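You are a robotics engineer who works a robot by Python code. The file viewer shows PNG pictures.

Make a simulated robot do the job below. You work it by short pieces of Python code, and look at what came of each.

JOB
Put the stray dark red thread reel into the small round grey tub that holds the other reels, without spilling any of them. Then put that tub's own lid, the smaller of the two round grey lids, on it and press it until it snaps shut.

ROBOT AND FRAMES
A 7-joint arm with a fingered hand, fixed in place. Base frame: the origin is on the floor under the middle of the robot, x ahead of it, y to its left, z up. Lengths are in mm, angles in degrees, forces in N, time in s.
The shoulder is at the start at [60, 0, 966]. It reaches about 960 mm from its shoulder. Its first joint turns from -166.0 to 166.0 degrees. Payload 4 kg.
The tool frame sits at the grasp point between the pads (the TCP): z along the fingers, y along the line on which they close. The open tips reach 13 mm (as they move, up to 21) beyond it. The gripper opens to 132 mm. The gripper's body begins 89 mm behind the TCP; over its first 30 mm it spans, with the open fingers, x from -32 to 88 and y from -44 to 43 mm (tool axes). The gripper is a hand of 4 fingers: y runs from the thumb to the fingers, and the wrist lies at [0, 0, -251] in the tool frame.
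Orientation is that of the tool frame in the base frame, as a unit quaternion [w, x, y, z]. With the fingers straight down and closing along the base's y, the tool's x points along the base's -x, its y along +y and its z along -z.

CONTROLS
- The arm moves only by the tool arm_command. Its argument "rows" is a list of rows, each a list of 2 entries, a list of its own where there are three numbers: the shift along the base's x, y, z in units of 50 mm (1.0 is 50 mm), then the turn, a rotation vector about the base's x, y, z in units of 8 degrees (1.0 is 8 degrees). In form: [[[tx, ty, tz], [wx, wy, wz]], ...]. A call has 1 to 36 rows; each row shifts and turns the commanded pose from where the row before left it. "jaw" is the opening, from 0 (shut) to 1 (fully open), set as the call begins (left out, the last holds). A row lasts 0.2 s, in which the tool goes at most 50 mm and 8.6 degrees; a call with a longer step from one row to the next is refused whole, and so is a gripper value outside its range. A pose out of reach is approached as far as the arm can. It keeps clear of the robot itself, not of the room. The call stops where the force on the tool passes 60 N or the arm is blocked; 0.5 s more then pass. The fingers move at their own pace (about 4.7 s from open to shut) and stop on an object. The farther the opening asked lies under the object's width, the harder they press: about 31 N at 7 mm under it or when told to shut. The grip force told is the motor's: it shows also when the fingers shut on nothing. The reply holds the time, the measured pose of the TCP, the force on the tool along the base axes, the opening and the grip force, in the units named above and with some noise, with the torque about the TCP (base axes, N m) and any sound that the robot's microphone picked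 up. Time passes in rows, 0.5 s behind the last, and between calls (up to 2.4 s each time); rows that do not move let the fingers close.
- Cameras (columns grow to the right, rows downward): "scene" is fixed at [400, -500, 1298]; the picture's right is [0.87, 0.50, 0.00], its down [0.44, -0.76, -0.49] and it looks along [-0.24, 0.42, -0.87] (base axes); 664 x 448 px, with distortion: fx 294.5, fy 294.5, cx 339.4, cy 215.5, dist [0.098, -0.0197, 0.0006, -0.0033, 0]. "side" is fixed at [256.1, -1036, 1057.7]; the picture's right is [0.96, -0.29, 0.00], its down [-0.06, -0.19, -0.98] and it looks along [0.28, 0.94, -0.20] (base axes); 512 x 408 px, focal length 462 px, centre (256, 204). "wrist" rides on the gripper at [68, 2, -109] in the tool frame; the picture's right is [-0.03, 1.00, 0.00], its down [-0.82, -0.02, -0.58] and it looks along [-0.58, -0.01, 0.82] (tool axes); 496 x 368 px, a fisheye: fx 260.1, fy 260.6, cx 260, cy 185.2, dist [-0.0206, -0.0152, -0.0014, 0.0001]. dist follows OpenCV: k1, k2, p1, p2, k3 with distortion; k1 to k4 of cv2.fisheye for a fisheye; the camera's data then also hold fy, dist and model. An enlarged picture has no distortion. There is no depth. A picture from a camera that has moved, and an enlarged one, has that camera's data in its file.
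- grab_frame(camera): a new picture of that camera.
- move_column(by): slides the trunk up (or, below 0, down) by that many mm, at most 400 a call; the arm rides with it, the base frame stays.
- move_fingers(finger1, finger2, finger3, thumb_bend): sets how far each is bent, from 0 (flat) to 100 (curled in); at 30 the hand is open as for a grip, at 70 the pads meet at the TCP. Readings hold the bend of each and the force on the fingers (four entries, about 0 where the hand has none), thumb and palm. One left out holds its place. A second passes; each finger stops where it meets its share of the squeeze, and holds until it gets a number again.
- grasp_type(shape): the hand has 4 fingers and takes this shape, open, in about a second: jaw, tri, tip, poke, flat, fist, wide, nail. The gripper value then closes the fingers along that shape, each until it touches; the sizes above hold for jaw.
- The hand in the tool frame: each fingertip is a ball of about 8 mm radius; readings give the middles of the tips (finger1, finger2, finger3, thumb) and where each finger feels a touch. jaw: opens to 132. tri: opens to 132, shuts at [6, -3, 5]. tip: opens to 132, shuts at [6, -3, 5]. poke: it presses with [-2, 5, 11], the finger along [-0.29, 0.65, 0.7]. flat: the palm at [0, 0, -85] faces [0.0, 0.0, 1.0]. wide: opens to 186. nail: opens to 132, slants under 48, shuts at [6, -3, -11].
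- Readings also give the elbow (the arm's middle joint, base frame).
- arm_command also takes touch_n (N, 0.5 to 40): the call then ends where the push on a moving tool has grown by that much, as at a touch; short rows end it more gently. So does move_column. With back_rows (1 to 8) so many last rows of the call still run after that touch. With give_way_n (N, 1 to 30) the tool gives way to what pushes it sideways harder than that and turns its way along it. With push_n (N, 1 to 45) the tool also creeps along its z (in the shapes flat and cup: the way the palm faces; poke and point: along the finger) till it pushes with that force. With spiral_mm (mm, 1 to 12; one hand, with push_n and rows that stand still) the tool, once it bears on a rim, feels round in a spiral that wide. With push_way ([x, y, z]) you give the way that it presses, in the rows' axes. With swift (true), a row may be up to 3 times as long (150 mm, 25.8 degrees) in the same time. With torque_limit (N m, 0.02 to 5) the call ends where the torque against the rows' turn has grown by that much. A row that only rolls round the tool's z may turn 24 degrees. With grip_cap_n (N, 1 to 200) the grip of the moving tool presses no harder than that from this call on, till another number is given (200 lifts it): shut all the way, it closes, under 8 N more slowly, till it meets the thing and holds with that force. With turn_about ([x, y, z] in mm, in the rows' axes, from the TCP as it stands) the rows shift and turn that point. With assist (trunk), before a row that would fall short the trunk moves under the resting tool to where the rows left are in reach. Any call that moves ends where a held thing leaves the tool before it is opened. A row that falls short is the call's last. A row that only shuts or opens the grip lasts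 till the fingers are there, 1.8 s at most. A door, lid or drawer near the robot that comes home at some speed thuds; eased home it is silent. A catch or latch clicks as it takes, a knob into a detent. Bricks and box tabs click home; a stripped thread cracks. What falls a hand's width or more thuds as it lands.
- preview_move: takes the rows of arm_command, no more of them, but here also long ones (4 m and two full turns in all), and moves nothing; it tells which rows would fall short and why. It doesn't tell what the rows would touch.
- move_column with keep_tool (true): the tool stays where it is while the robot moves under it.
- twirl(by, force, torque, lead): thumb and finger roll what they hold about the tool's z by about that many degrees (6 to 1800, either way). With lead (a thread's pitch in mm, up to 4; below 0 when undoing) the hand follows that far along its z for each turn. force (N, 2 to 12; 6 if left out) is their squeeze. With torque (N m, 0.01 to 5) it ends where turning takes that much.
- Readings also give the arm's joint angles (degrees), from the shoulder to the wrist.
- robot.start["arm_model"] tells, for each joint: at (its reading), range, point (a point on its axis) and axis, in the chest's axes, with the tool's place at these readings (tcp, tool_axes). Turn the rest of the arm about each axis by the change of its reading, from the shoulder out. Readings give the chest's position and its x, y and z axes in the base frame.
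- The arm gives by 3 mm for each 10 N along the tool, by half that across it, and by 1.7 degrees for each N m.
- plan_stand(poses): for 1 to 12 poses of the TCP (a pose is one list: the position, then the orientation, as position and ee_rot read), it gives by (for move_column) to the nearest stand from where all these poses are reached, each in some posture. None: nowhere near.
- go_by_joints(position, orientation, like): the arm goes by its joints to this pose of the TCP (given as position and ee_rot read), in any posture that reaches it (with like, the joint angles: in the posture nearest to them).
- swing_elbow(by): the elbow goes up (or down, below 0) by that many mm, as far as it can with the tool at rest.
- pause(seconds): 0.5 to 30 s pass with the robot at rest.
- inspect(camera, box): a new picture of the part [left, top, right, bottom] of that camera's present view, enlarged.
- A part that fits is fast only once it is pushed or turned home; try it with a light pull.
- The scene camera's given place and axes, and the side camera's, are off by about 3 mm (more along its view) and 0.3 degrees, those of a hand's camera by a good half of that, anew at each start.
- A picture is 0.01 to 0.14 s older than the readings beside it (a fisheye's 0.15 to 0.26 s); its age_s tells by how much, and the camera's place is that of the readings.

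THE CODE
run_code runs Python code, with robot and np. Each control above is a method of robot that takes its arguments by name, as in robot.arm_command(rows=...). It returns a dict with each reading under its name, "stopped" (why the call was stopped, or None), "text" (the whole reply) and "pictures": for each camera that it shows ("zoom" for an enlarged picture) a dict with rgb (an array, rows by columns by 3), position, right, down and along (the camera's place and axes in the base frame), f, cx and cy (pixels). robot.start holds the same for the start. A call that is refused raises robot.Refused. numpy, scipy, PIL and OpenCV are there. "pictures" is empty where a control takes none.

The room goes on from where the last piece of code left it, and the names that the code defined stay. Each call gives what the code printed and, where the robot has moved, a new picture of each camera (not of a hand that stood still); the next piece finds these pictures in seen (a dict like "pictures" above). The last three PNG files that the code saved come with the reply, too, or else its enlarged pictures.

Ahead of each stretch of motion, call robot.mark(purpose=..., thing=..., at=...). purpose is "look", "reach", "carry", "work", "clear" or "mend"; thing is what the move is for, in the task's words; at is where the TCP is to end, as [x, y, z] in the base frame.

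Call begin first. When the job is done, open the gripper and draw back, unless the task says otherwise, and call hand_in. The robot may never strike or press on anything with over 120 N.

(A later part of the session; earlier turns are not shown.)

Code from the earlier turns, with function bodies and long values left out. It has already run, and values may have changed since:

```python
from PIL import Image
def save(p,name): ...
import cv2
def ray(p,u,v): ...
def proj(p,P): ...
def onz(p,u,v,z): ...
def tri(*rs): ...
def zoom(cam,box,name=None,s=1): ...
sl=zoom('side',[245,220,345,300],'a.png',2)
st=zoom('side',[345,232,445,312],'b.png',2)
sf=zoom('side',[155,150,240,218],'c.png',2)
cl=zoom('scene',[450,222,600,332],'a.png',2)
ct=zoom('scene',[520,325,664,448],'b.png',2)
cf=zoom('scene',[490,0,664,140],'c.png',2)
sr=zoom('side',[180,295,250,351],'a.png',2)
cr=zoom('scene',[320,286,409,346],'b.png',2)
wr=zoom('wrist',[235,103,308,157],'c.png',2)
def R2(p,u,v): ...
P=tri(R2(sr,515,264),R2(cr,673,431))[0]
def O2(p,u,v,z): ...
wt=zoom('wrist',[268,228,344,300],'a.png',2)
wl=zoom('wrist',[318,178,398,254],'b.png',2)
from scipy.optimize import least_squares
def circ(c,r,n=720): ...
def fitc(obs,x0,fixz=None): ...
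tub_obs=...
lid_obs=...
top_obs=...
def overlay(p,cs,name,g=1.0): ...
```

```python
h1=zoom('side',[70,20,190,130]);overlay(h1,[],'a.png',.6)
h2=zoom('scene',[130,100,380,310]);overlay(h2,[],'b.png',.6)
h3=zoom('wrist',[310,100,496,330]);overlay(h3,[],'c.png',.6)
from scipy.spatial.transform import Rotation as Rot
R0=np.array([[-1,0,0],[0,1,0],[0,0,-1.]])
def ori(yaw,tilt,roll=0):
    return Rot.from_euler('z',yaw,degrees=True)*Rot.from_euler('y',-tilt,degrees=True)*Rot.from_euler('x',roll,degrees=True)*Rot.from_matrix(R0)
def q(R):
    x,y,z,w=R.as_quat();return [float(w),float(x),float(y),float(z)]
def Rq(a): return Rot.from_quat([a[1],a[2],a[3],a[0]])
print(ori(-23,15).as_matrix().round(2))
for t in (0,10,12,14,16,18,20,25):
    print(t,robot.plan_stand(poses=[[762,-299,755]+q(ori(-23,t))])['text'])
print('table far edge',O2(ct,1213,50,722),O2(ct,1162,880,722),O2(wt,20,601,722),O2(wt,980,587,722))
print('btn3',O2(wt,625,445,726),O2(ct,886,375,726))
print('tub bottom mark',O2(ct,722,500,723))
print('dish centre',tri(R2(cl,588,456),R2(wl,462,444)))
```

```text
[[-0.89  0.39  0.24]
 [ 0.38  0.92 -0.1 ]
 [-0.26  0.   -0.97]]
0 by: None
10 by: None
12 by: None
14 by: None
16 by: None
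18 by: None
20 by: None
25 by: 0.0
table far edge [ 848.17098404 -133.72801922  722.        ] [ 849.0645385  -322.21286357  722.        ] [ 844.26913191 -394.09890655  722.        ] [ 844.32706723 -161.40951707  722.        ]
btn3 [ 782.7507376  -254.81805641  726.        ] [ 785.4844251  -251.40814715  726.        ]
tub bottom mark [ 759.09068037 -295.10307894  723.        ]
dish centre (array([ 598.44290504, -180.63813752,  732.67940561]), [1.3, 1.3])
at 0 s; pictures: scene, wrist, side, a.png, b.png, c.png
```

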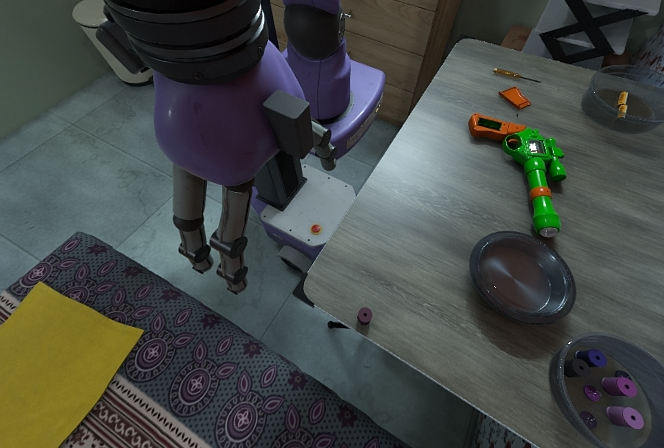

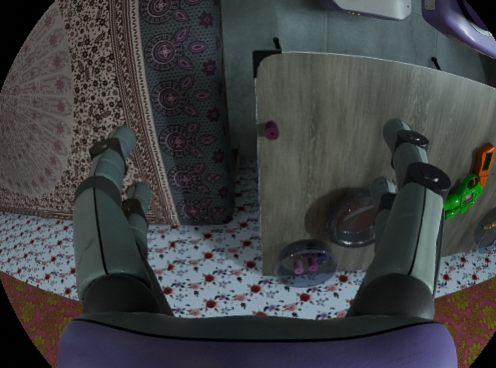

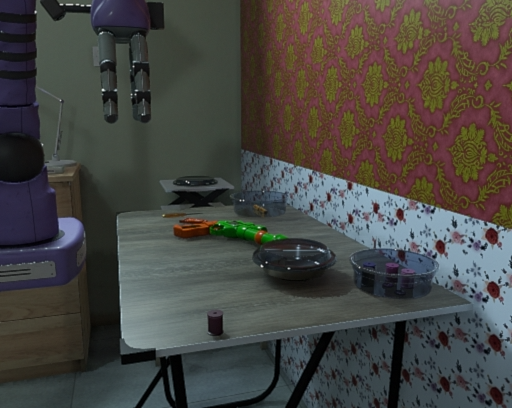

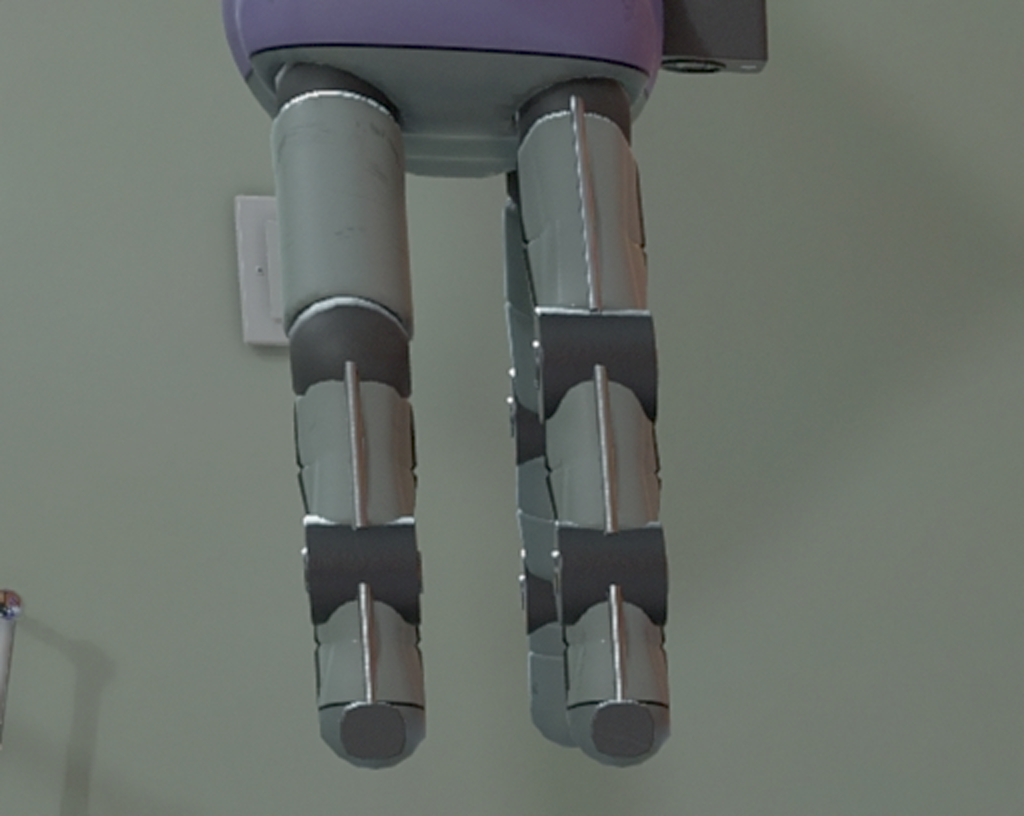

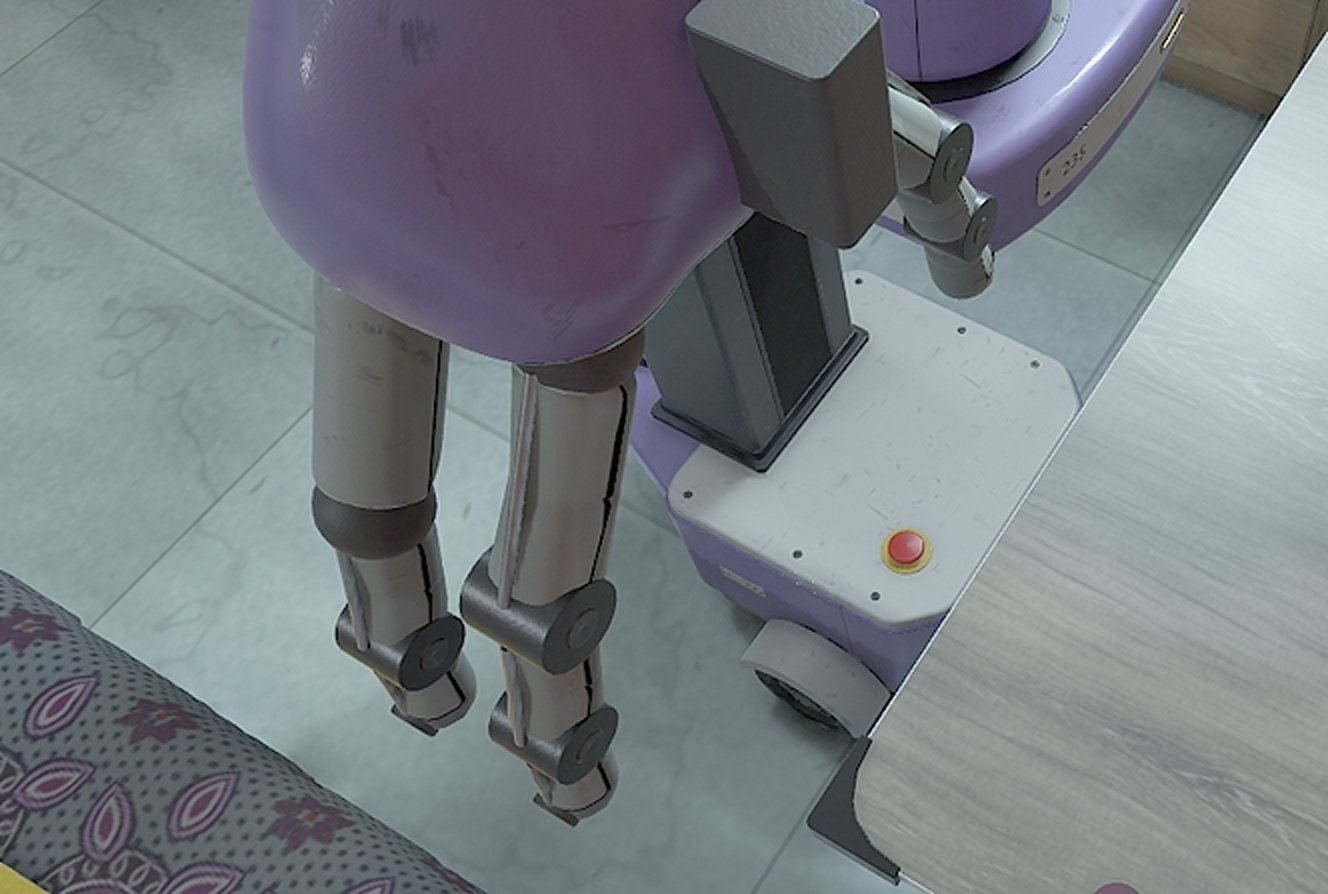

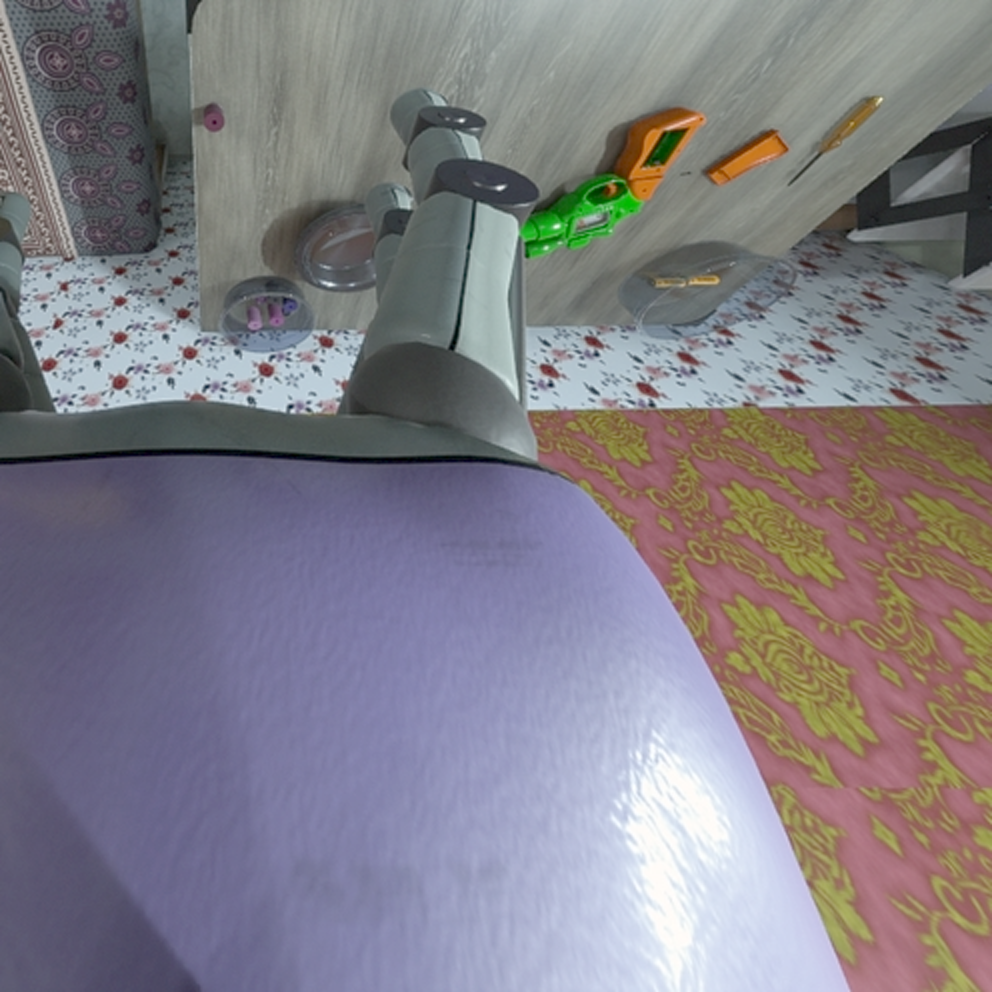

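```python
cur_p=np.array(robot.start['position'],float);cur_R=Rq(robot.start['ee_rot'])
def seg(p0,Ra,p1,Rb,n):
    w=(Rb*Ra.inv()).as_rotvec(degrees=True)
    return [[list((np.array(p1)-p0)/n/50),list(w/n/8)] for _ in range(n)]
for t in (12,14,16,18,20,22,25):
    r=robot.preview_move(rows=seg(cur_p,cur_R,[762,-299,755],ori(-23,t),16))
    print(t,r['text'])
print(r.keys())
```

```text
12 would fall short: row 16 (row 16: the arm is stretched; short by 13.0 mm and 0.0 degrees; no clear posture reaches the last pose from here; it does with the tool turned by [-6.0, -14.0, 0.0] degrees about the base axes; with assist the robot looks for a place from which the rows are in reach)
fingertips at the last pose, as now bent (base frame): [[776.0, -223.0, 747.0], [809.0, -237.0, 755.0], [751.0, -373.0, 755.0], [719.0, -360.0, 747.0]]
14 every row is in reach
fingertips at the last pose, as now bent (base frame): [[777.0, -223.0, 747.0], [809.0, -237.0, 755.0], [751.0, -373.0, 756.0], [719.0, -360.0, 747.0]]
16 every row is in reach
fingertips at the last pose, as now bent (base frame): [[777.0, -224.0, 746.0], [809.0, -237.0, 756.0], [751.0, -373.0, 756.0], [719.0, -360.0, 746.0]]
18 every row is in reach
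fingertips at the last pose, as now bent (base frame): [[777.0, -224.0, 746.0], [809.0, -237.0, 757.0], [751.0, -373.0, 757.0], [720.0, -360.0, 746.0]]
20 every row is in reach
fingertips at the last pose, as now bent (base frame): [[778.0, -224.0, 745.0], [809.0, -237.0, 758.0], [751.0, -373.0, 757.0], [720.0, -360.0, 745.0]]
22 every row is in reach
fingertips at the last pose, as now bent (base frame): [[778.0, -224.0, 745.0], [809.0, -237.0, 758.0], [751.0, -373.0, 758.0], [720.0, -360.0, 745.0]]
25 every row is in reach
fingertips at the last pose, as now bent (base frame): [[779.0, -224.0, 744.0], [809.0, -237.0, 759.0], [751.0, -373.0, 759.0], [721.0, -361.0, 744.0]]
dict_keys(['stopped', 'text', 'every row is in reach', 'fingertips at the last pose, as now bent (base frame)', 'pictures'])
at 0 s; pictures: scene, wrist, side
```

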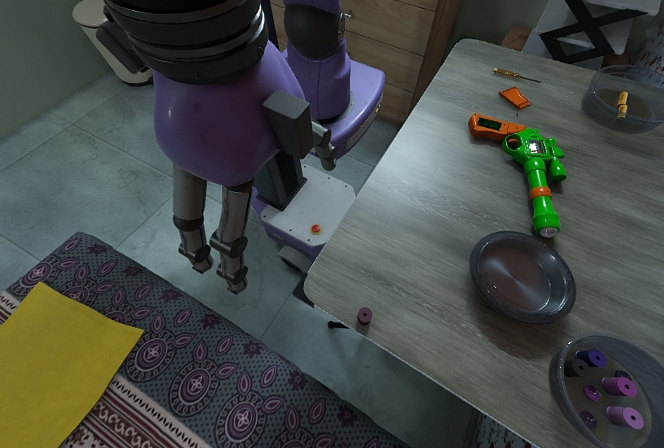

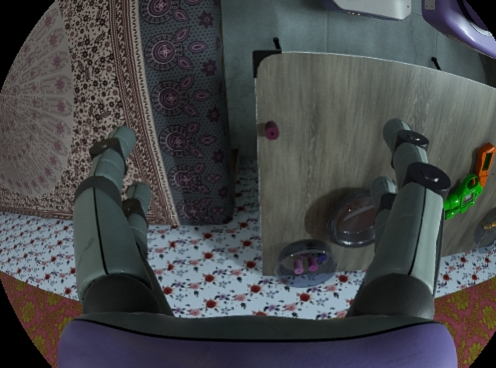

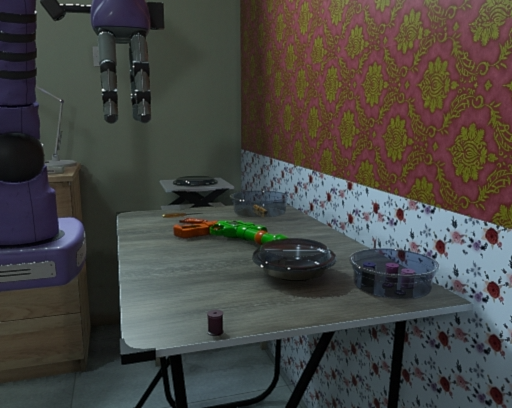

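```python
Tc=np.array([758.,-296.5])
reels=np.array([[730.9,-255.3],[770.9,-275.2],[781.1,-313.1],[712,-283.4]])
btns=np.array([[746.8,-300.3],[746.6,-340.7],[785,-252]])
print('btn dia',np.linalg.norm(O2(st,382,538,726)-O2(st,500,543,726)),np.linalg.norm(O2(st,502,613,726.5)-O2(st,624,620,726.5)))
# finger3 joints from the scene picture (plane x = 273+18+8)
def onx(p,u,v,x):
    o,d=R2(p,u,v);return o+d*(x-o[0])/d[0]
for u,v in [(580,628),(594,744)]:
    print(cur_R.inv().apply(onx(h2,u,v,273.1+18+8.5)-cur_p))
for u,v in [(955,160),(984,223)]:
    print(cur_R.inv().apply(onx(h2,u,v,273.1+18+8.5)-cur_p))
def fpts(gap):
    y=gap/2+8
    J=np.array([[y,9],[34+(y-20.5)*.75,-11],[42+(y-20.5)*.4,-43]])
    L=np.concatenate([np.linspace(J[0],J[1],8),np.linspace(J[1],J[2],8)])
    return np.array([[sx*18,sy*a,b] for sx in(1,-1) for sy in(1,-1) for a,b in L])
def clear(x,y,yaw,tilt,zt=748.5,gap=33,verbose=False):
    R=ori(yaw,tilt);tcp=np.array([x,y,zt])-R.apply([18,0,9])
    F=tcp+R.apply(fpts(gap))
    d=np.linalg.norm(F[:,None,:2]-reels[None],axis=2)-12.5
    dz=np.maximum(F[:,2]-755.5,0)[:,None]
    c1=np.hypot(np.maximum(d,0),dz).min()-8.3
    rr=np.linalg.norm(F[:,:2]-Tc,axis=1); wall=np.interp(F[:,2],[723,757,759,772],[73,77,79,80])
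    c2=np.hypot(np.maximum(wall-rr,0),np.maximum(F[:,2]-772,0)).min()-9
    c3=np.linalg.norm(btns-[x,y],axis=1).min()-23.5
    c4=min(np.linalg.norm(reels-[x,y],axis=1).min()-25,70-12.5-np.linalg.norm(Tc-[x,y]))
    w=np.linalg.norm(tcp+R.apply([0,0,-251])+[0,0,45]-[60,0,966])
    if verbose: print(np.round([c1,c2,c3,c4,w],1),tcp.round(1))
    return min(c1,c2,c3+1,c4,(697-w)+3)
from scipy.optimize import differential_evolution
for tl in (12,15,18,22,26,30):
    s=differential_evolution(lambda v:-clear(v[0],v[1],v[2],tl),[(690,740),(-360,-290),(-70,40)],seed=1,tol=1e-3)
    print(tl,s.x.round(1),-s.fun);clear(*s.x,tl,verbose=True)
for tl in (22,26,30,35):
    s=differential_evolution(lambda v:-clear(v[0],v[1],v[2],tl),[(740,820),(-360,-230),(-90,40)],seed=1,tol=1e-3)
    print(tl,s.x.round(1),-s.fun);clear(*s.x,tl,verbose=True)
```

```text
btn dia 21.829400970704434 21.42426357767184
[-26.51015001 -58.38085584 -53.35886227]
[-26.59448625 -68.92254267 -21.7325134 ]
[-26.27559392  58.62343839 -53.63237618]
[-26.31301915  69.10915929 -24.43408081]
12 [ 723.3 -306.4  -24.3] 0.5815643061413294
[6.000e-01 1.600e+00 8.000e-01 6.000e-01 6.994e+02] [ 737.6 -312.8  761. ]
15 [ 724.1 -306.5  -23.6] 1.0684208840626397
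[1.100e+00 1.400e+00 1.000e-01 1.100e+00 6.866e+02] [ 737.9 -312.5  761.9]
18 [ 724.3 -306.6  -22.7] 0.8582353210641926
[ 9.000e-01  9.000e-01 -1.000e-01  1.200e+00  6.733e+02] [ 737.5 -312.1  762.6]
22 [ 717.4 -323.4   33.6] 0.45686777633133957
[5.000e-01 5.000e-01 1.040e+01 8.700e+00 6.995e+02] [ 728.5 -316.1  763.6]
26 [ 736.4 -320.4  -50.5] 0.17254649388722143
[ 1.800e+00  2.000e-01 -8.000e-01  1.940e+01  6.649e+02] [ 744.2 -329.9  764.5]
30 [ 735.8 -320.4  -57.4] 0.43261114817565804
[ 3.700e+00  4.000e-01 -6.000e-01  1.910e+01  6.567e+02] [ 741.8 -329.8  765.3]
22 [ 746.5 -278.1  -34.1] -0.4032593906105122
[-4.000e-01  1.390e+01 -1.300e+00 -4.000e-01  6.662e+02] [ 757.5 -285.6  763.6]
26 [ 745.1 -277.   -25.4] 0.8923185846233466
[ 9.000e-01  9.800e+00 -1.000e-01  9.000e-01  6.451e+02] [ 756.1 -282.2  764.5]
30 [ 745.1 -277.   -30.8] 0.8923213078836021
[ 1.100e+00  8.900e+00 -1.000e-01  9.000e-01  6.291e+02] [ 754.6 -282.6  765.3]
35 [ 745.1 -277.   -20.9] 0.8923153962392867
[ 1.000e+00  5.200e+00 -1.000e-01  9.000e-01  6.067e+02] [ 754.  -280.4  766.2]
at 0 s; pictures: none, as the robot has not moved
```

```python
def fpts(gap,gap2=None):
    out=[]
    for sx,g in ((1,gap),(-1,gap if gap2 is None else gap2)):
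        y=g/2+8
        J=np.array([[y,9],[31.5+(y-20.5)*.73,-17],[38+(y-20.5)*.42,-48]])
        L=np.concatenate([np.linspace(J[0],J[1],10),np.linspace(J[1],J[2],8)])
        out+=[[sx*18,sy*a,b] for sy in(1,-1) for a,b in L]
    return np.array(out)
for tl in (13,15,17,19,21,23):
  for yaw in (-25,-10,0,10,20,30):
    s=differential_evolution(lambda v:-clear(v[0],v[1],yaw,tl,749,30),[(700,740),(-340,-295)],seed=1,tol=1e-3)
    if -s.fun>0.5:
        print(tl,yaw,s.x.round(1),round(-s.fun,1),end=' ');clear(*s.x,yaw,tl,749,30,verbose=True)
```

```text
17 -25 [ 724.4 -306.2] 0.7 [ 7.000e-01  5.200e+00 -3.000e-01  1.000e+00  6.777e+02] [ 737.6 -312.4  762.9]
17 0 [ 733.9 -319.8] 0.9 [ 9.00e-01  6.10e+00 -1.00e-01  1.74e+01  6.98e+02] [ 748.4 -319.8  762.9]
19 -25 [ 724.7 -307.5] 0.7 [ 7.000e-01  4.200e+00 -3.000e-01  2.300e+00  6.695e+02] [ 737.5 -313.5  763.4]
19 0 [ 734.3 -320.3] 1.1 [1.100e+00 5.200e+00 1.000e-01 1.810e+01 6.907e+02] [ 748.4 -320.3  763.4]
19 30 [ 714.1 -323.1] 1.1 [  1.1   2.   13.4   6.2 698.9] [ 726.3 -316.1  763.4]
21 -25 [ 725.2 -309.1] 0.9 [ 9.000e-01  3.100e+00 -1.000e-01  3.800e+00  6.616e+02] [ 737.5 -314.8  763.9]
21 -10 [ 730.8 -316.8] 0.6 [ 6.000e-01  4.100e+00 -4.000e-01  1.330e+01  6.729e+02] [ 744.1 -319.2  763.9]
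21 0 [ 734.6 -320.4] 1.0 [  1.    4.7   0.   18.4 683.1] [ 748.2 -320.4  763.9]
21 30 [ 718.  -324.9] 1.4 [  1.4   1.4   9.2   8.5 698.6] [ 729.8 -318.1  763.9]
23 -25 [ 725.6 -310.8] 1.1 [1.100e+00 2.000e+00 1.000e-01 5.600e+00 6.539e+02] [ 737.5 -316.4  764.3]
23 -10 [ 731.4 -317.9] 0.9 [ 9.000e-01  3.000e+00 -1.000e-01  1.460e+01  6.654e+02] [ 744.2 -320.2  764.3]
23 0 [ 734.9 -320.4] 0.9 [ 9.000e-01  4.200e+00 -1.000e-01  1.860e+01  6.754e+02] [ 748.  -320.4  764.3]
23 30 [ 722.6 -325.9] 1.3 [  1.3   1.3   4.7  11.5 698.7] [ 733.9 -319.4  764.3]
at 0 s; pictures: none, as the robot has not moved
```

```python
def clear(x,y,yaw,tilt,roll=0,zt=749,gap=30,verbose=False):
    R=ori(yaw,tilt,roll);tcp=np.array([x,y,zt])-R.apply([18,0,9])
    F=tcp+R.apply(fpts(gap))
    d=np.linalg.norm(F[:,None,:2]-reels[None],axis=2)-12.5
    dz=np.maximum(F[:,2]-755.5,0)[:,None]
    D=np.hypot(np.maximum(d,0),dz)-8
    c1=D.min()
    rr=np.linalg.norm(F[:,:2]-Tc,axis=1); wall=np.interp(F[:,2],[723,757,759,772],[73,77,79,80])
    W=np.hypot(np.maximum(wall-rr,0),np.maximum(F[:,2]-772,0))-9
    c2=W.min()
    c3=np.linalg.norm(btns-[x,y],axis=1).min()-23.4
    c4=min(np.linalg.norm(reels-[x,y],axis=1).min()-25,70-12.5-np.linalg.norm(Tc-[x,y]))
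    w=np.linalg.norm(tcp+R.apply([0,0,-251])+[0,0,60]-[60,0,966])
    if verbose: print(np.round([c1,c2,c3,c4,w],1).tolist(),tcp.round(1),D.reshape(4,18,4).min((1,2)).round(1),W.reshape(4,18).min(1).round(1))
    return min(c1,c2,c3,c4,(697-w)+3)
for rl in (0,4,8,12):
  for sd in (1,2):
    s=differential_evolution(lambda v:-clear(*v),[(700,745),(-345,-295),(-10,80),(0,35),(-rl-.01,rl+.01)],seed=sd,tol=1e-3,popsize=25)
    print(rl,s.x.round(1).tolist(),round(-s.fun,1),end=' ');clear(*s.x,verbose=True)
overlay(ct,[([758,-296.5,772],80),([758,-296.5,770],84.5),([758,-296.5,723],72),([758,-296.5,758],77)],'a.png',.6)
overlay(st,[([758,-296.5,772],80),([758,-296.5,770],84.5),([758,-296.5,723],72),([758,-296.5,758],77)],'b.png',.6)
```

```text
0 [732.1, -320.4, -7.8, 24.2, -0.0] 1.5 [1.5, 1.5, 1.5, 17.1, 665.2] [ 744.7 -322.1  764.6] [ 1.5 39.7  1.5 20.5] [33.1  1.5 59.2 15. ]
0 [732.1, -320.4, -7.8, 24.2, -0.0] 1.5 [1.5, 1.5, 1.5, 17.1, 665.2] [ 744.7 -322.1  764.6] [ 1.5 39.7  1.5 20.4] [33.1  1.5 59.2 15. ]
4 [722.2, -327.1, 37.2, 21.9, -4.0] 4.5 [4.5, 4.5, 4.5, 10.5, 695.5] [ 732.5 -318.5  764. ] [ 4.5 35.4  4.6  5.1] [ 4.5  4.5 33.1 32.7]
4 [722.2, -327.1, 37.2, 21.9, -4.0] 4.5 [4.5, 4.5, 4.5, 10.5, 695.5] [ 732.5 -318.5  764. ] [ 4.5 35.4  4.6  5.1] [ 4.5  4.5 33.1 32.7]
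8 [732.1, -320.4, -3.5, 18.5, 4.0] 1.5 [1.5, 1.5, 1.5, 17.1, 698.3] [ 746.2 -321.9  763.2] [ 1.5 37.9  1.5 15.8] [35.7  1.5 60.7 13.3]
8 [721.6, -328.3, 35.3, 17.9, -5.4] 4.5 [4.5, 4.5, 4.5, 9.1, 695.5] [ 732.8 -319.3  763.1] [ 4.5 37.6  4.5  5.1] [ 6.1  4.5 34.3 31.8]
12 [720.9, -329.8, 33.4, 14.2, -7.0] 4.5 [4.5, 4.5, 4.5, 7.6, 695.4] [ 733.  -320.5  762.1] [ 4.5 39.8  4.5  6. ] [ 7.4  4.5 35.3 30.7]
12 [722.2, -327.1, 37.2, 21.7, -4.1] 4.5 [4.5, 4.5, 4.5, 10.4, 695.4] [ 732.5 -318.5  764. ] [ 4.5 35.5  4.5  5.1] [ 4.6  4.5 33.1 32.7]
at 0 s; pictures: a.png, b.png
```

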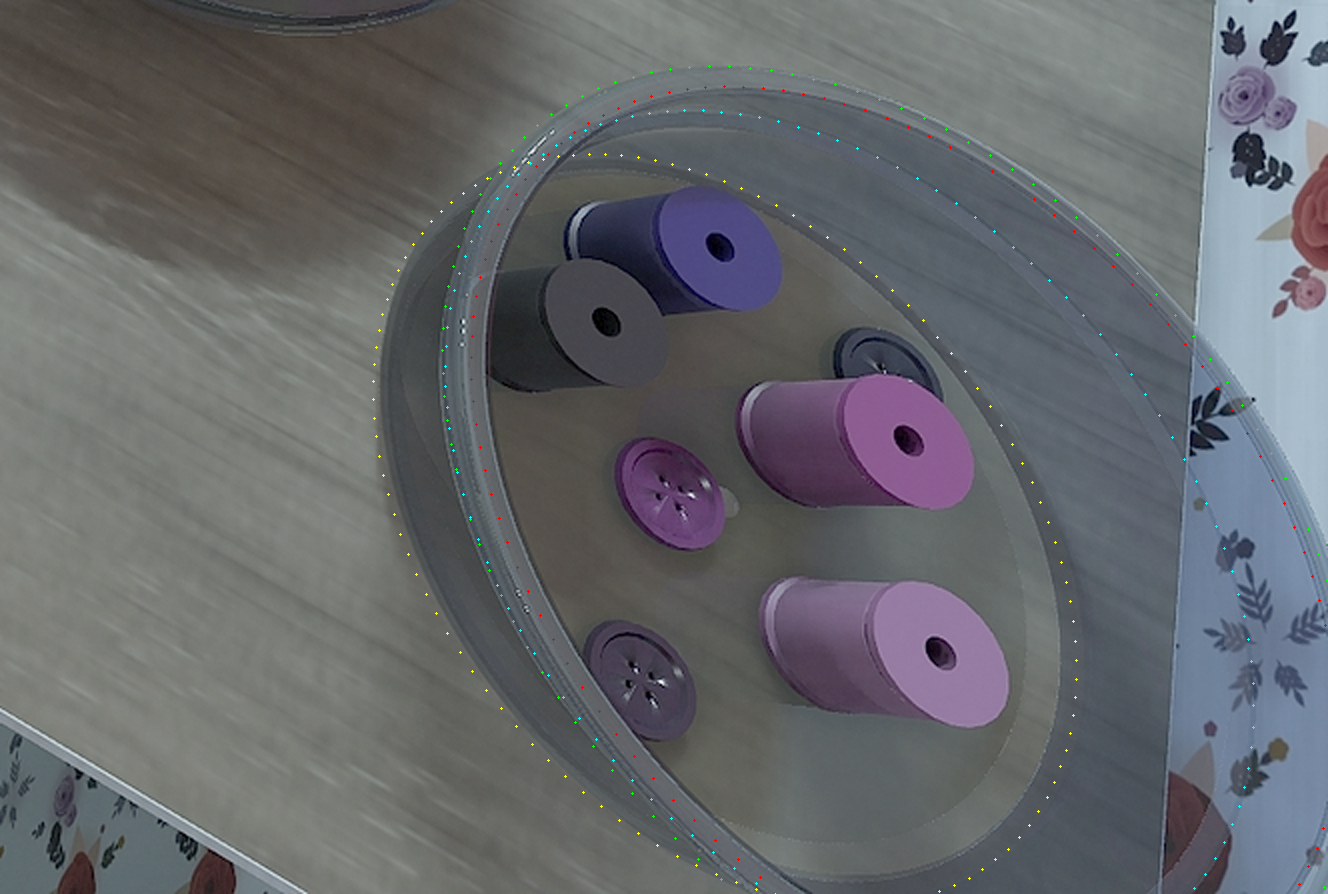

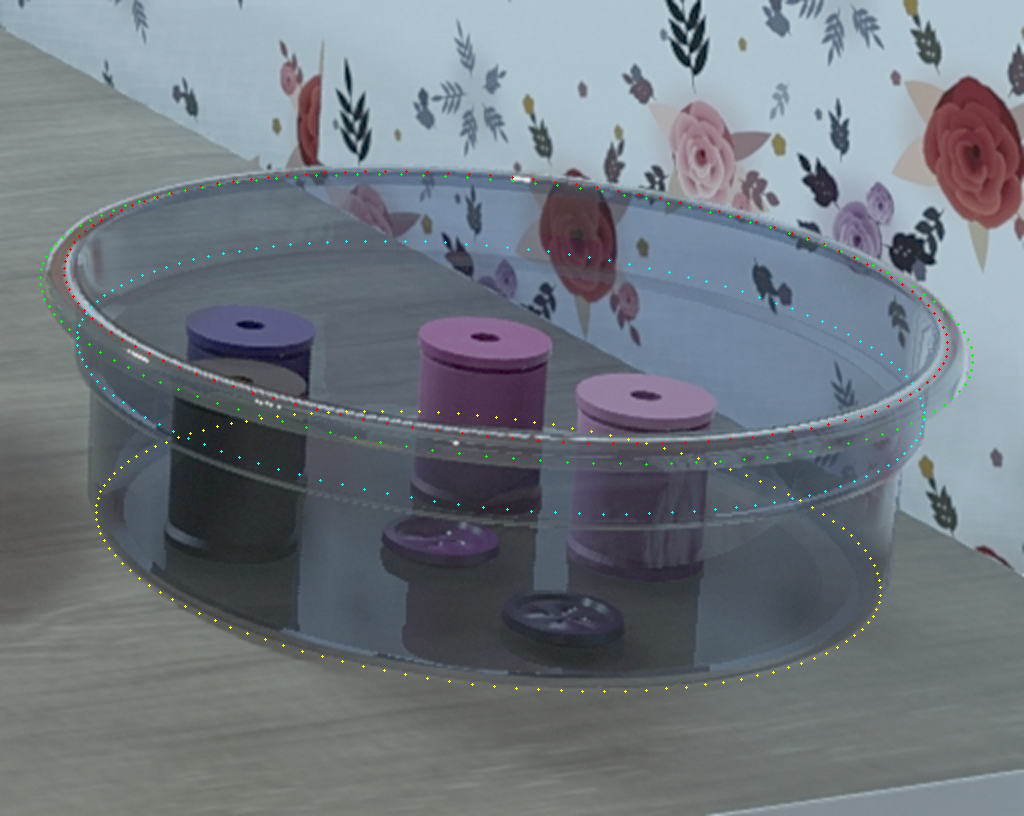

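```python
from scipy.spatial.transform import Slerp
from scipy.interpolate import PchipInterpolator
state={'p':cur_p.copy(),'R':cur_R}
def upd(r,show=True):
    state['p']=np.array(r['position'],float);state['R']=Rq(r['ee_rot']);state['r']=r
    if show: print(r['text'])
    return r
def ease(n):
    t=np.linspace(0,1,n+1);return .5-.5*np.cos(np.pi*t) if n>3 else t
def bez(P,s):
    P=np.array(P,float)
    while len(P)>1: P=P[:-1]*(1-s)+P[1:]*s
    return P[0]
def path(pts,R1,n,p0=None,Ra=None,rspan=(0,1)):
    p0=state['p'] if p0 is None else np.array(p0,float);Ra=state['R'] if Ra is None else Ra
    S=ease(n);C=[p0]+list(pts)
    u=np.linspace(0,1,400);D=np.array([bez(C,a) for a in u]);L=np.r_[0,np.cumsum(np.linalg.norm(np.diff(D,axis=0),axis=1))]+u*1e-6
    P=np.array([bez(C,np.interp(s*L[-1],L,u)) for s in S])
    w=(R1*Ra.inv()).as_rotvec(degrees=True)
    A=np.clip((S-rspan[0])/(rspan[1]-rspan[0]),0,1)
    rows=[[((P[i+1]-P[i])/50).tolist(),(w*(A[i+1]-A[i])/8).tolist()] for i in range(n)]
    assert max(np.linalg.norm(r[0]) for r in rows)<=1 and max(np.linalg.norm(r[1]) for r in rows)<=1.07,'too fast'
    state['P']=P
    return rows
Z=[[0,0,0],[0,0,0]]
Rg=ori(10,18,-4)
reel=np.array([387.8,-388.1,746.5])
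tg=reel-Rg.apply([18,0,9])
pre=tg+[0,0,35]
Rp=ori(35,18,-6.5);tp=np.array([721.6,-328.3,748])-Rp.apply([18,0,9])
rows=path([pre+[0,0,110],pre],Rg,14)
print(tg,tp)
print(robot.preview_move(rows=rows+seg(pre,Rg,tg,Rg,1)+seg(tg,Rg,tg+[0,0,80],Rg,2)+seg(tg+[0,0,80],Rg,tp+[0,0,70],Rp,10)+seg(tp+[0,0,70],Rp,tp,Rp,3))['text'])
robot.mark(purpose='reach',thing='stray dark red thread reel',at=tg.round(1).tolist())
r=upd(robot.arm_command(rows=rows,jaw=48/132))
sr2=zoom('side',[175,270,265,342]);cr2=zoom('scene',[320,280,420,348]);wr2=zoom('wrist',[180,60,340,220])
def overtips(p,name,g=.6,extra=[]):
    im=np.asarray(p['rgb']).astype(float)/255
    im=cv2.resize((255*np.clip(im,0,1)**g).astype('uint8'),None,fx=2,fy=2,interpolation=cv2.INTER_CUBIC)
    T=state['p']+state['R'].apply(np.array(state['r']['fingertips']))
    for t in T:
        u=proj(p,t)[0]*2+.5;rad=2*p['f']*8/((t-p['position'])@p['along'])
        cv2.circle(im,(int(u[0]),int(u[1])),int(rad),(255,0,0),1);cv2.circle(im,(int(u[0]),int(u[1])),2,(255,0,0),-1)
    for c,rr in extra:
        for qq in proj(p,circ(c,rr,90))*2+.5:
            if np.all(np.abs(qq)<5000): cv2.circle(im,(int(round(qq[0])),int(round(qq[1]))),1,(0,255,0),-1)
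    Image.fromarray(im).save(name)
for p,n in ((sr2,'a.png'),(cr2,'b.png'),(wr2,'c.png')): overtips(p,n,extra=[([387.8,-388.1,754.2],12.5)])
```

```text
[ 401.81769403 -384.99080912  760.60096401] [ 732.77515914 -319.23130887  762.06679279]
every row is in reach
fingertips at the last pose, as now bent (base frame): [[680.0, -266.0, 744.0], [708.0, -246.0, 755.0], [789.0, -369.0, 771.0], [761.0, -389.0, 760.0]]
clock: 3.2
position: [402.1, -384.8, 796.1]
ee_rot: [0.159, -0.081, 0.984, -0.022]
ft_force: [-0.1, -0.7, -0.7]
torque: [-0.02, 0.0, -0.01]
finger_gap: 47.2
gripper_force: 0.0
shape: jaw
bend: [56.0, 56.0, 56.0, 56.0]
finger forces: [0.0, 0.0, 0.0, 0.1, 0.0, 0.0]
fingertips: [[18.0, 32.2, 4.8], [-18.5, 31.3, 4.6], [-17.4, -31.4, 4.5], [17.3, -31.5, 4.7]]
joint angles: [75.2, 33.3, 25.7, 109.4, 1.3, 28.3, -155.2]
elbow: [134.1, -218.6, 1257.9]
joints allow a turn about the tool's z of: [360.0, -70.0]
trunk travel left (down, up): [-411.0, 179.0]
chest position: [0.7, -0.1, 966.1]
chest axes: [[1.0, -0.0001, 0.0001], [0.0001, 1.0, 0.0003], [-0.0001, -0.0003, 1.0]]
at 3 s; pictures: scene, wrist, side, a.png, b.png, c.png
```

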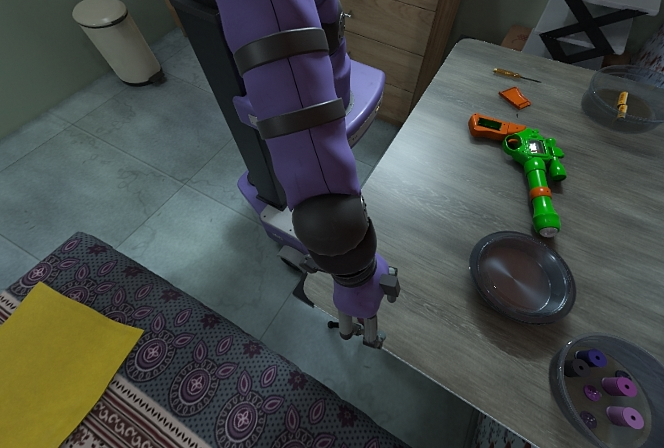

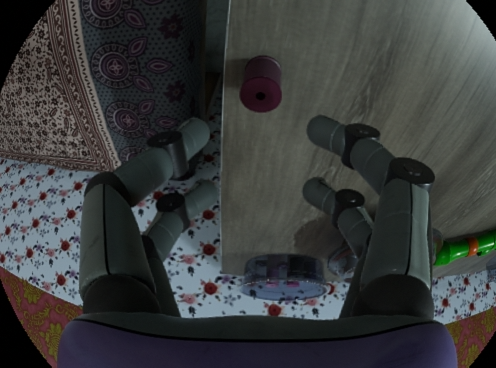

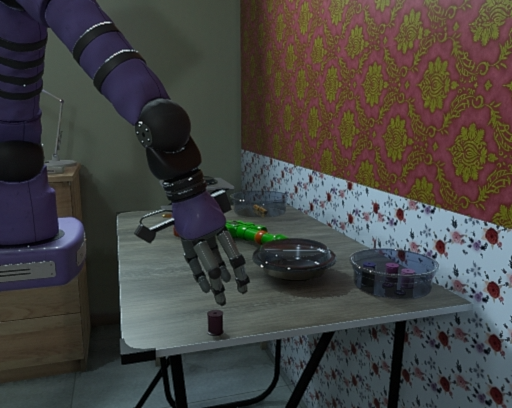

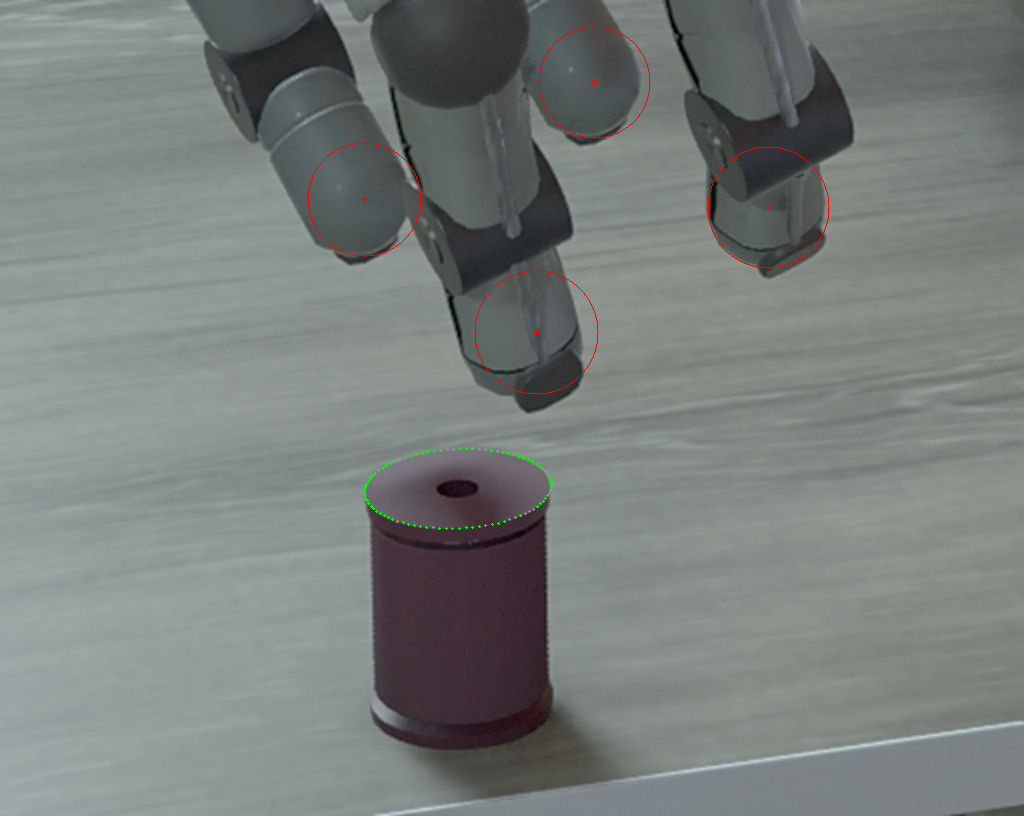

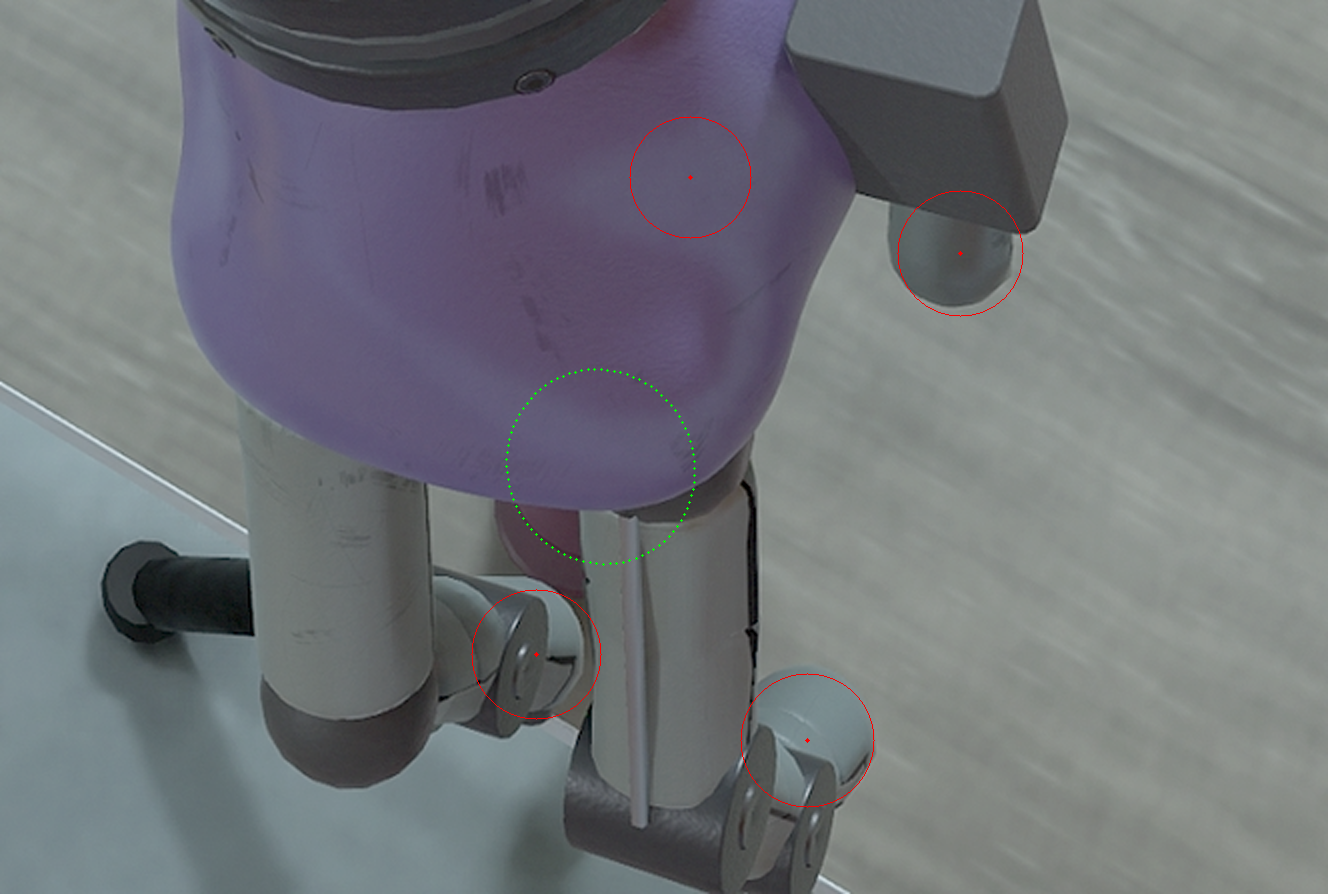

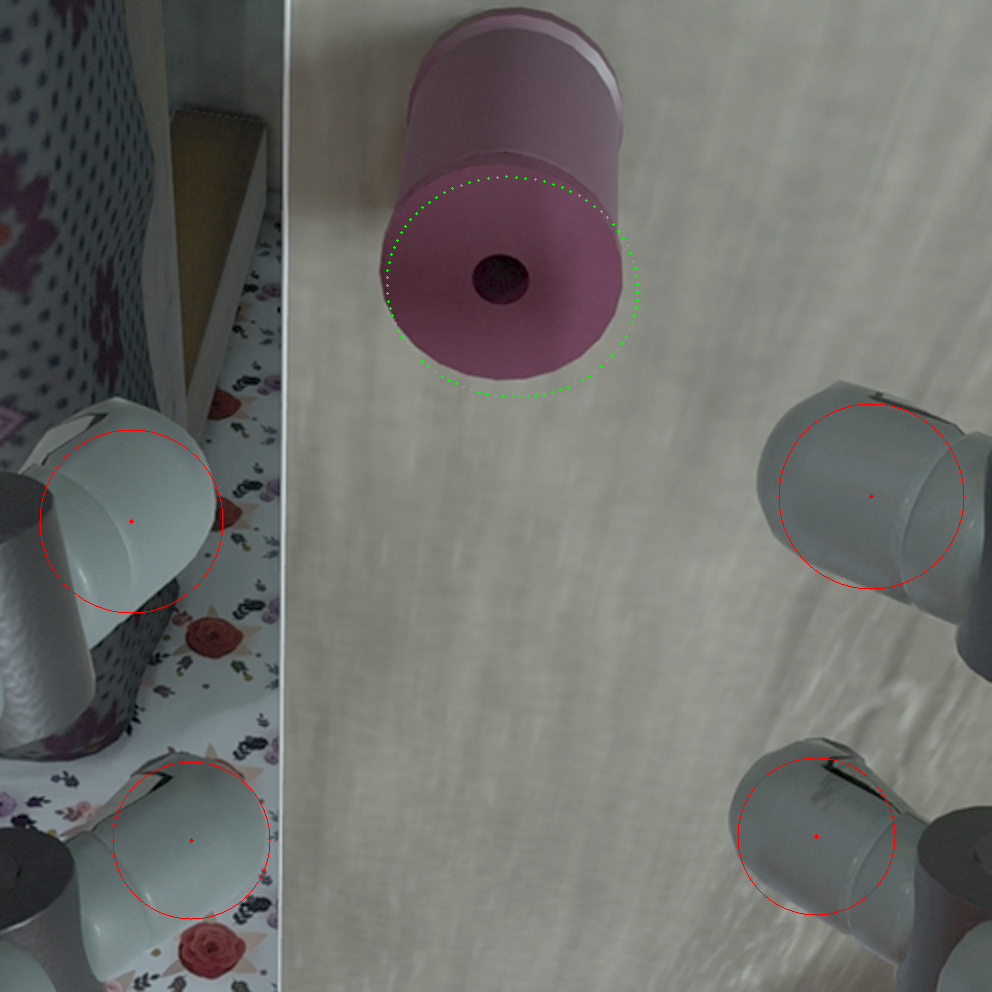

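```python
wf=zoom('wrist',[290,90,450,250]);overtips(wf,'a.png')
def ontoolx(p,u,v,x,two=True):
    o,d=R2(p,u,v) if two else ray(p,u,v)
    o=state['R'].inv().apply(o-state['p']);d=state['R'].inv().apply(d)
    return (o+d*(x-o[0])/d[0]).round(1)
w=seen['wrist']
print(ontoolx(w,362,130,26,False),ontoolx(w,412,170,26.5,False),ontoolx(w,164,138,26,False))
```

```text
[26.  45.2 -7.6] [ 26.5  52.7 -41.6] [ 26.  -40.7 -11.9]
at 3 s; pictures: a.png
```

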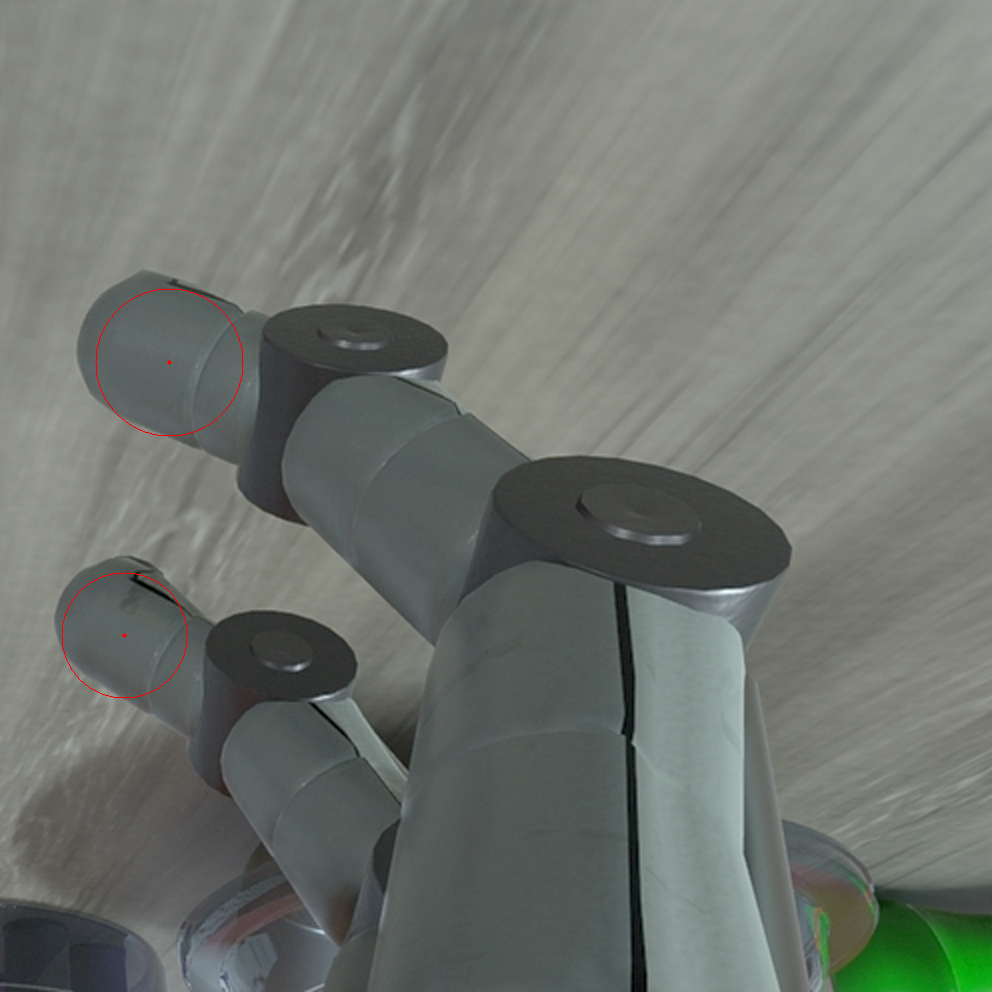

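```python
print(ontoolx(wf,355,335,26),ontoolx(wf,282,650,-10),ontoolx(wf,640,512,26.5))
def tool(P): return state['R'].inv().apply(P-state['p']).round(1)
a=tri(R2(wf,355,335),R2(sr2,228,90));print(tool(a[0]),a[1])
a=tri(ray(w,164,138),R2(sr2,428,240));print(tool(a[0]),a[1])
def fpts(gap,gap2=None):
    out=[]
    for sx,g in ((1,gap),(-1,gap if gap2 is None else gap2)):
        y=g/2+8
        J=np.array([[y,9],[43.5+(y-31.6)*.68,-8],[52+(y-31.6)*.25,-39]])  # z shifted +4 to match the pivot used in clear()
        L=np.concatenate([np.linspace(J[0],J[1],10),np.linspace(J[1],J[2],8)])
        out+=[[sx*18,sy*a,b] for sy in(1,-1) for a,b in L]
    return np.array(out)
for zt in (748,750):
  for tl in (12,15,18):
    s=differential_evolution(lambda v:-clear(v[0],v[1],v[2],tl,v[3],zt),[(700,745),(-345,-295),(15,80),(-9,0)],seed=1,tol=1e-3,popsize=25)
    print(zt,tl,s.x.round(1).tolist(),round(-s.fun,1),end=' ');clear(*s.x[:3],tl,s.x[3],zt,verbose=True)
```

```text
[26.  45.8 -7.9] [-10.   45.1  -9.6] [ 26.5  53.8 -40.9]
[ 28.4  42.8 -14.6] [0.4, 0.4]
[ 28.  -38.6 -16.8] [0.2, 0.2]
748 12 [723.6, -331.3, 35.3, -8.3] 1.5 [1.5, 1.5, 1.5, 8.5, 698.5] [ 735.7 -321.2  760.5] [ 1.5 37.9  1.5  3.4] [ 3.6  1.5 26.6 24.3]
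748 15 [723.7, -329.8, 36.7, -6.9] 1.9 [1.9, 1.9, 1.9, 9.7, 698.1] [ 735.2 -319.9  761.3] [ 1.9 36.2  1.9  2.5] [ 2.4  1.9 26.3 25.7]
748 18 [724.5, -328.5, 37.8, -5.8] 1.8 [1.8, 1.8, 1.8, 11.2, 698.2] [ 735.3 -319.   762.1] [ 1.8 34.4  2.9  2. ] [ 1.8  1.8 26.4 26.6]
750 12 [722.9, -331.1, 35.4, -8.4] 2.2 [2.2, 2.2, 2.2, 8.2, 697.8] [ 735.  -320.9  762.5] [ 2.2 38.2  2.2  4.4] [ 3.7  2.2 27.  25.4]
750 15 [723.1, -329.7, 36.9, -7.0] 2.6 [2.6, 2.6, 2.6, 9.3, 697.4] [ 734.5 -319.7  763.3] [ 2.6 36.6  2.7  3.8] [ 2.6  2.6 26.5 26.8]
750 18 [723.8, -328.7, 37.5, -5.8] 2.4 [2.4, 2.4, 2.4, 10.6, 697.6] [ 734.6 -319.2  764.1] [ 2.4 35.2  4.   3.9] [ 2.4  2.4 27.3 27.1]
at 3 s; pictures: none, as the robot has not moved
```

```python
Rg=ori(10,16,-5)
tg=np.array([388.8,-388.1,747.5])-Rg.apply([18,0,5])
robot.mark(purpose='reach',thing='stray dark red thread reel',at=tg.round(1).tolist())
r=upd(robot.arm_command(rows=path([tg],Rg,5),jaw=38/132))
sr2=zoom('side',[180,285,260,349]);wr2=zoom('wrist',[200,80,320,200])
for p,n in ((sr2,'a.png'),(wr2,'c.png')): overtips(p,n,extra=[([387.8,-388.1,754.2],12.5)])
```

```text
clock: 4.6
position: [404.0, -385.0, 757.7]
ee_rot: [0.142, -0.079, 0.986, -0.029]
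ft_force: [0.1, 0.5, 0.9]
torque: [0.01, -0.01, 0.01]
finger_gap: 38.1
gripper_force: 0.1
shape: jaw
bend: [59.0, 59.0, 59.0, 58.0]
finger forces: [0.0, 0.0, 0.0, 0.1, 0.0, 0.1]
fingertips: [[17.6, 26.0, 6.0], [-18.4, 26.2, 4.9], [-17.6, -25.7, 4.9], [18.2, -28.0, 5.1]]
joint angles: [70.7, 37.1, 21.6, 109.7, -1.7, 23.8, -152.1]
elbow: [156.5, -232.6, 1240.0]
joints allow a turn about the tool's z of: [360.0, -70.0]
trunk travel left (down, up): [-411.0, 179.0]
chest position: [1.0, 0.0, 966.0]
chest axes: [[1.0, -0.0001, -0.0004], [0.0001, 1.0, 0.0], [0.0004, 0.0, 1.0]]
at 5 s; pictures: scene, wrist, side, a.png, c.png
```

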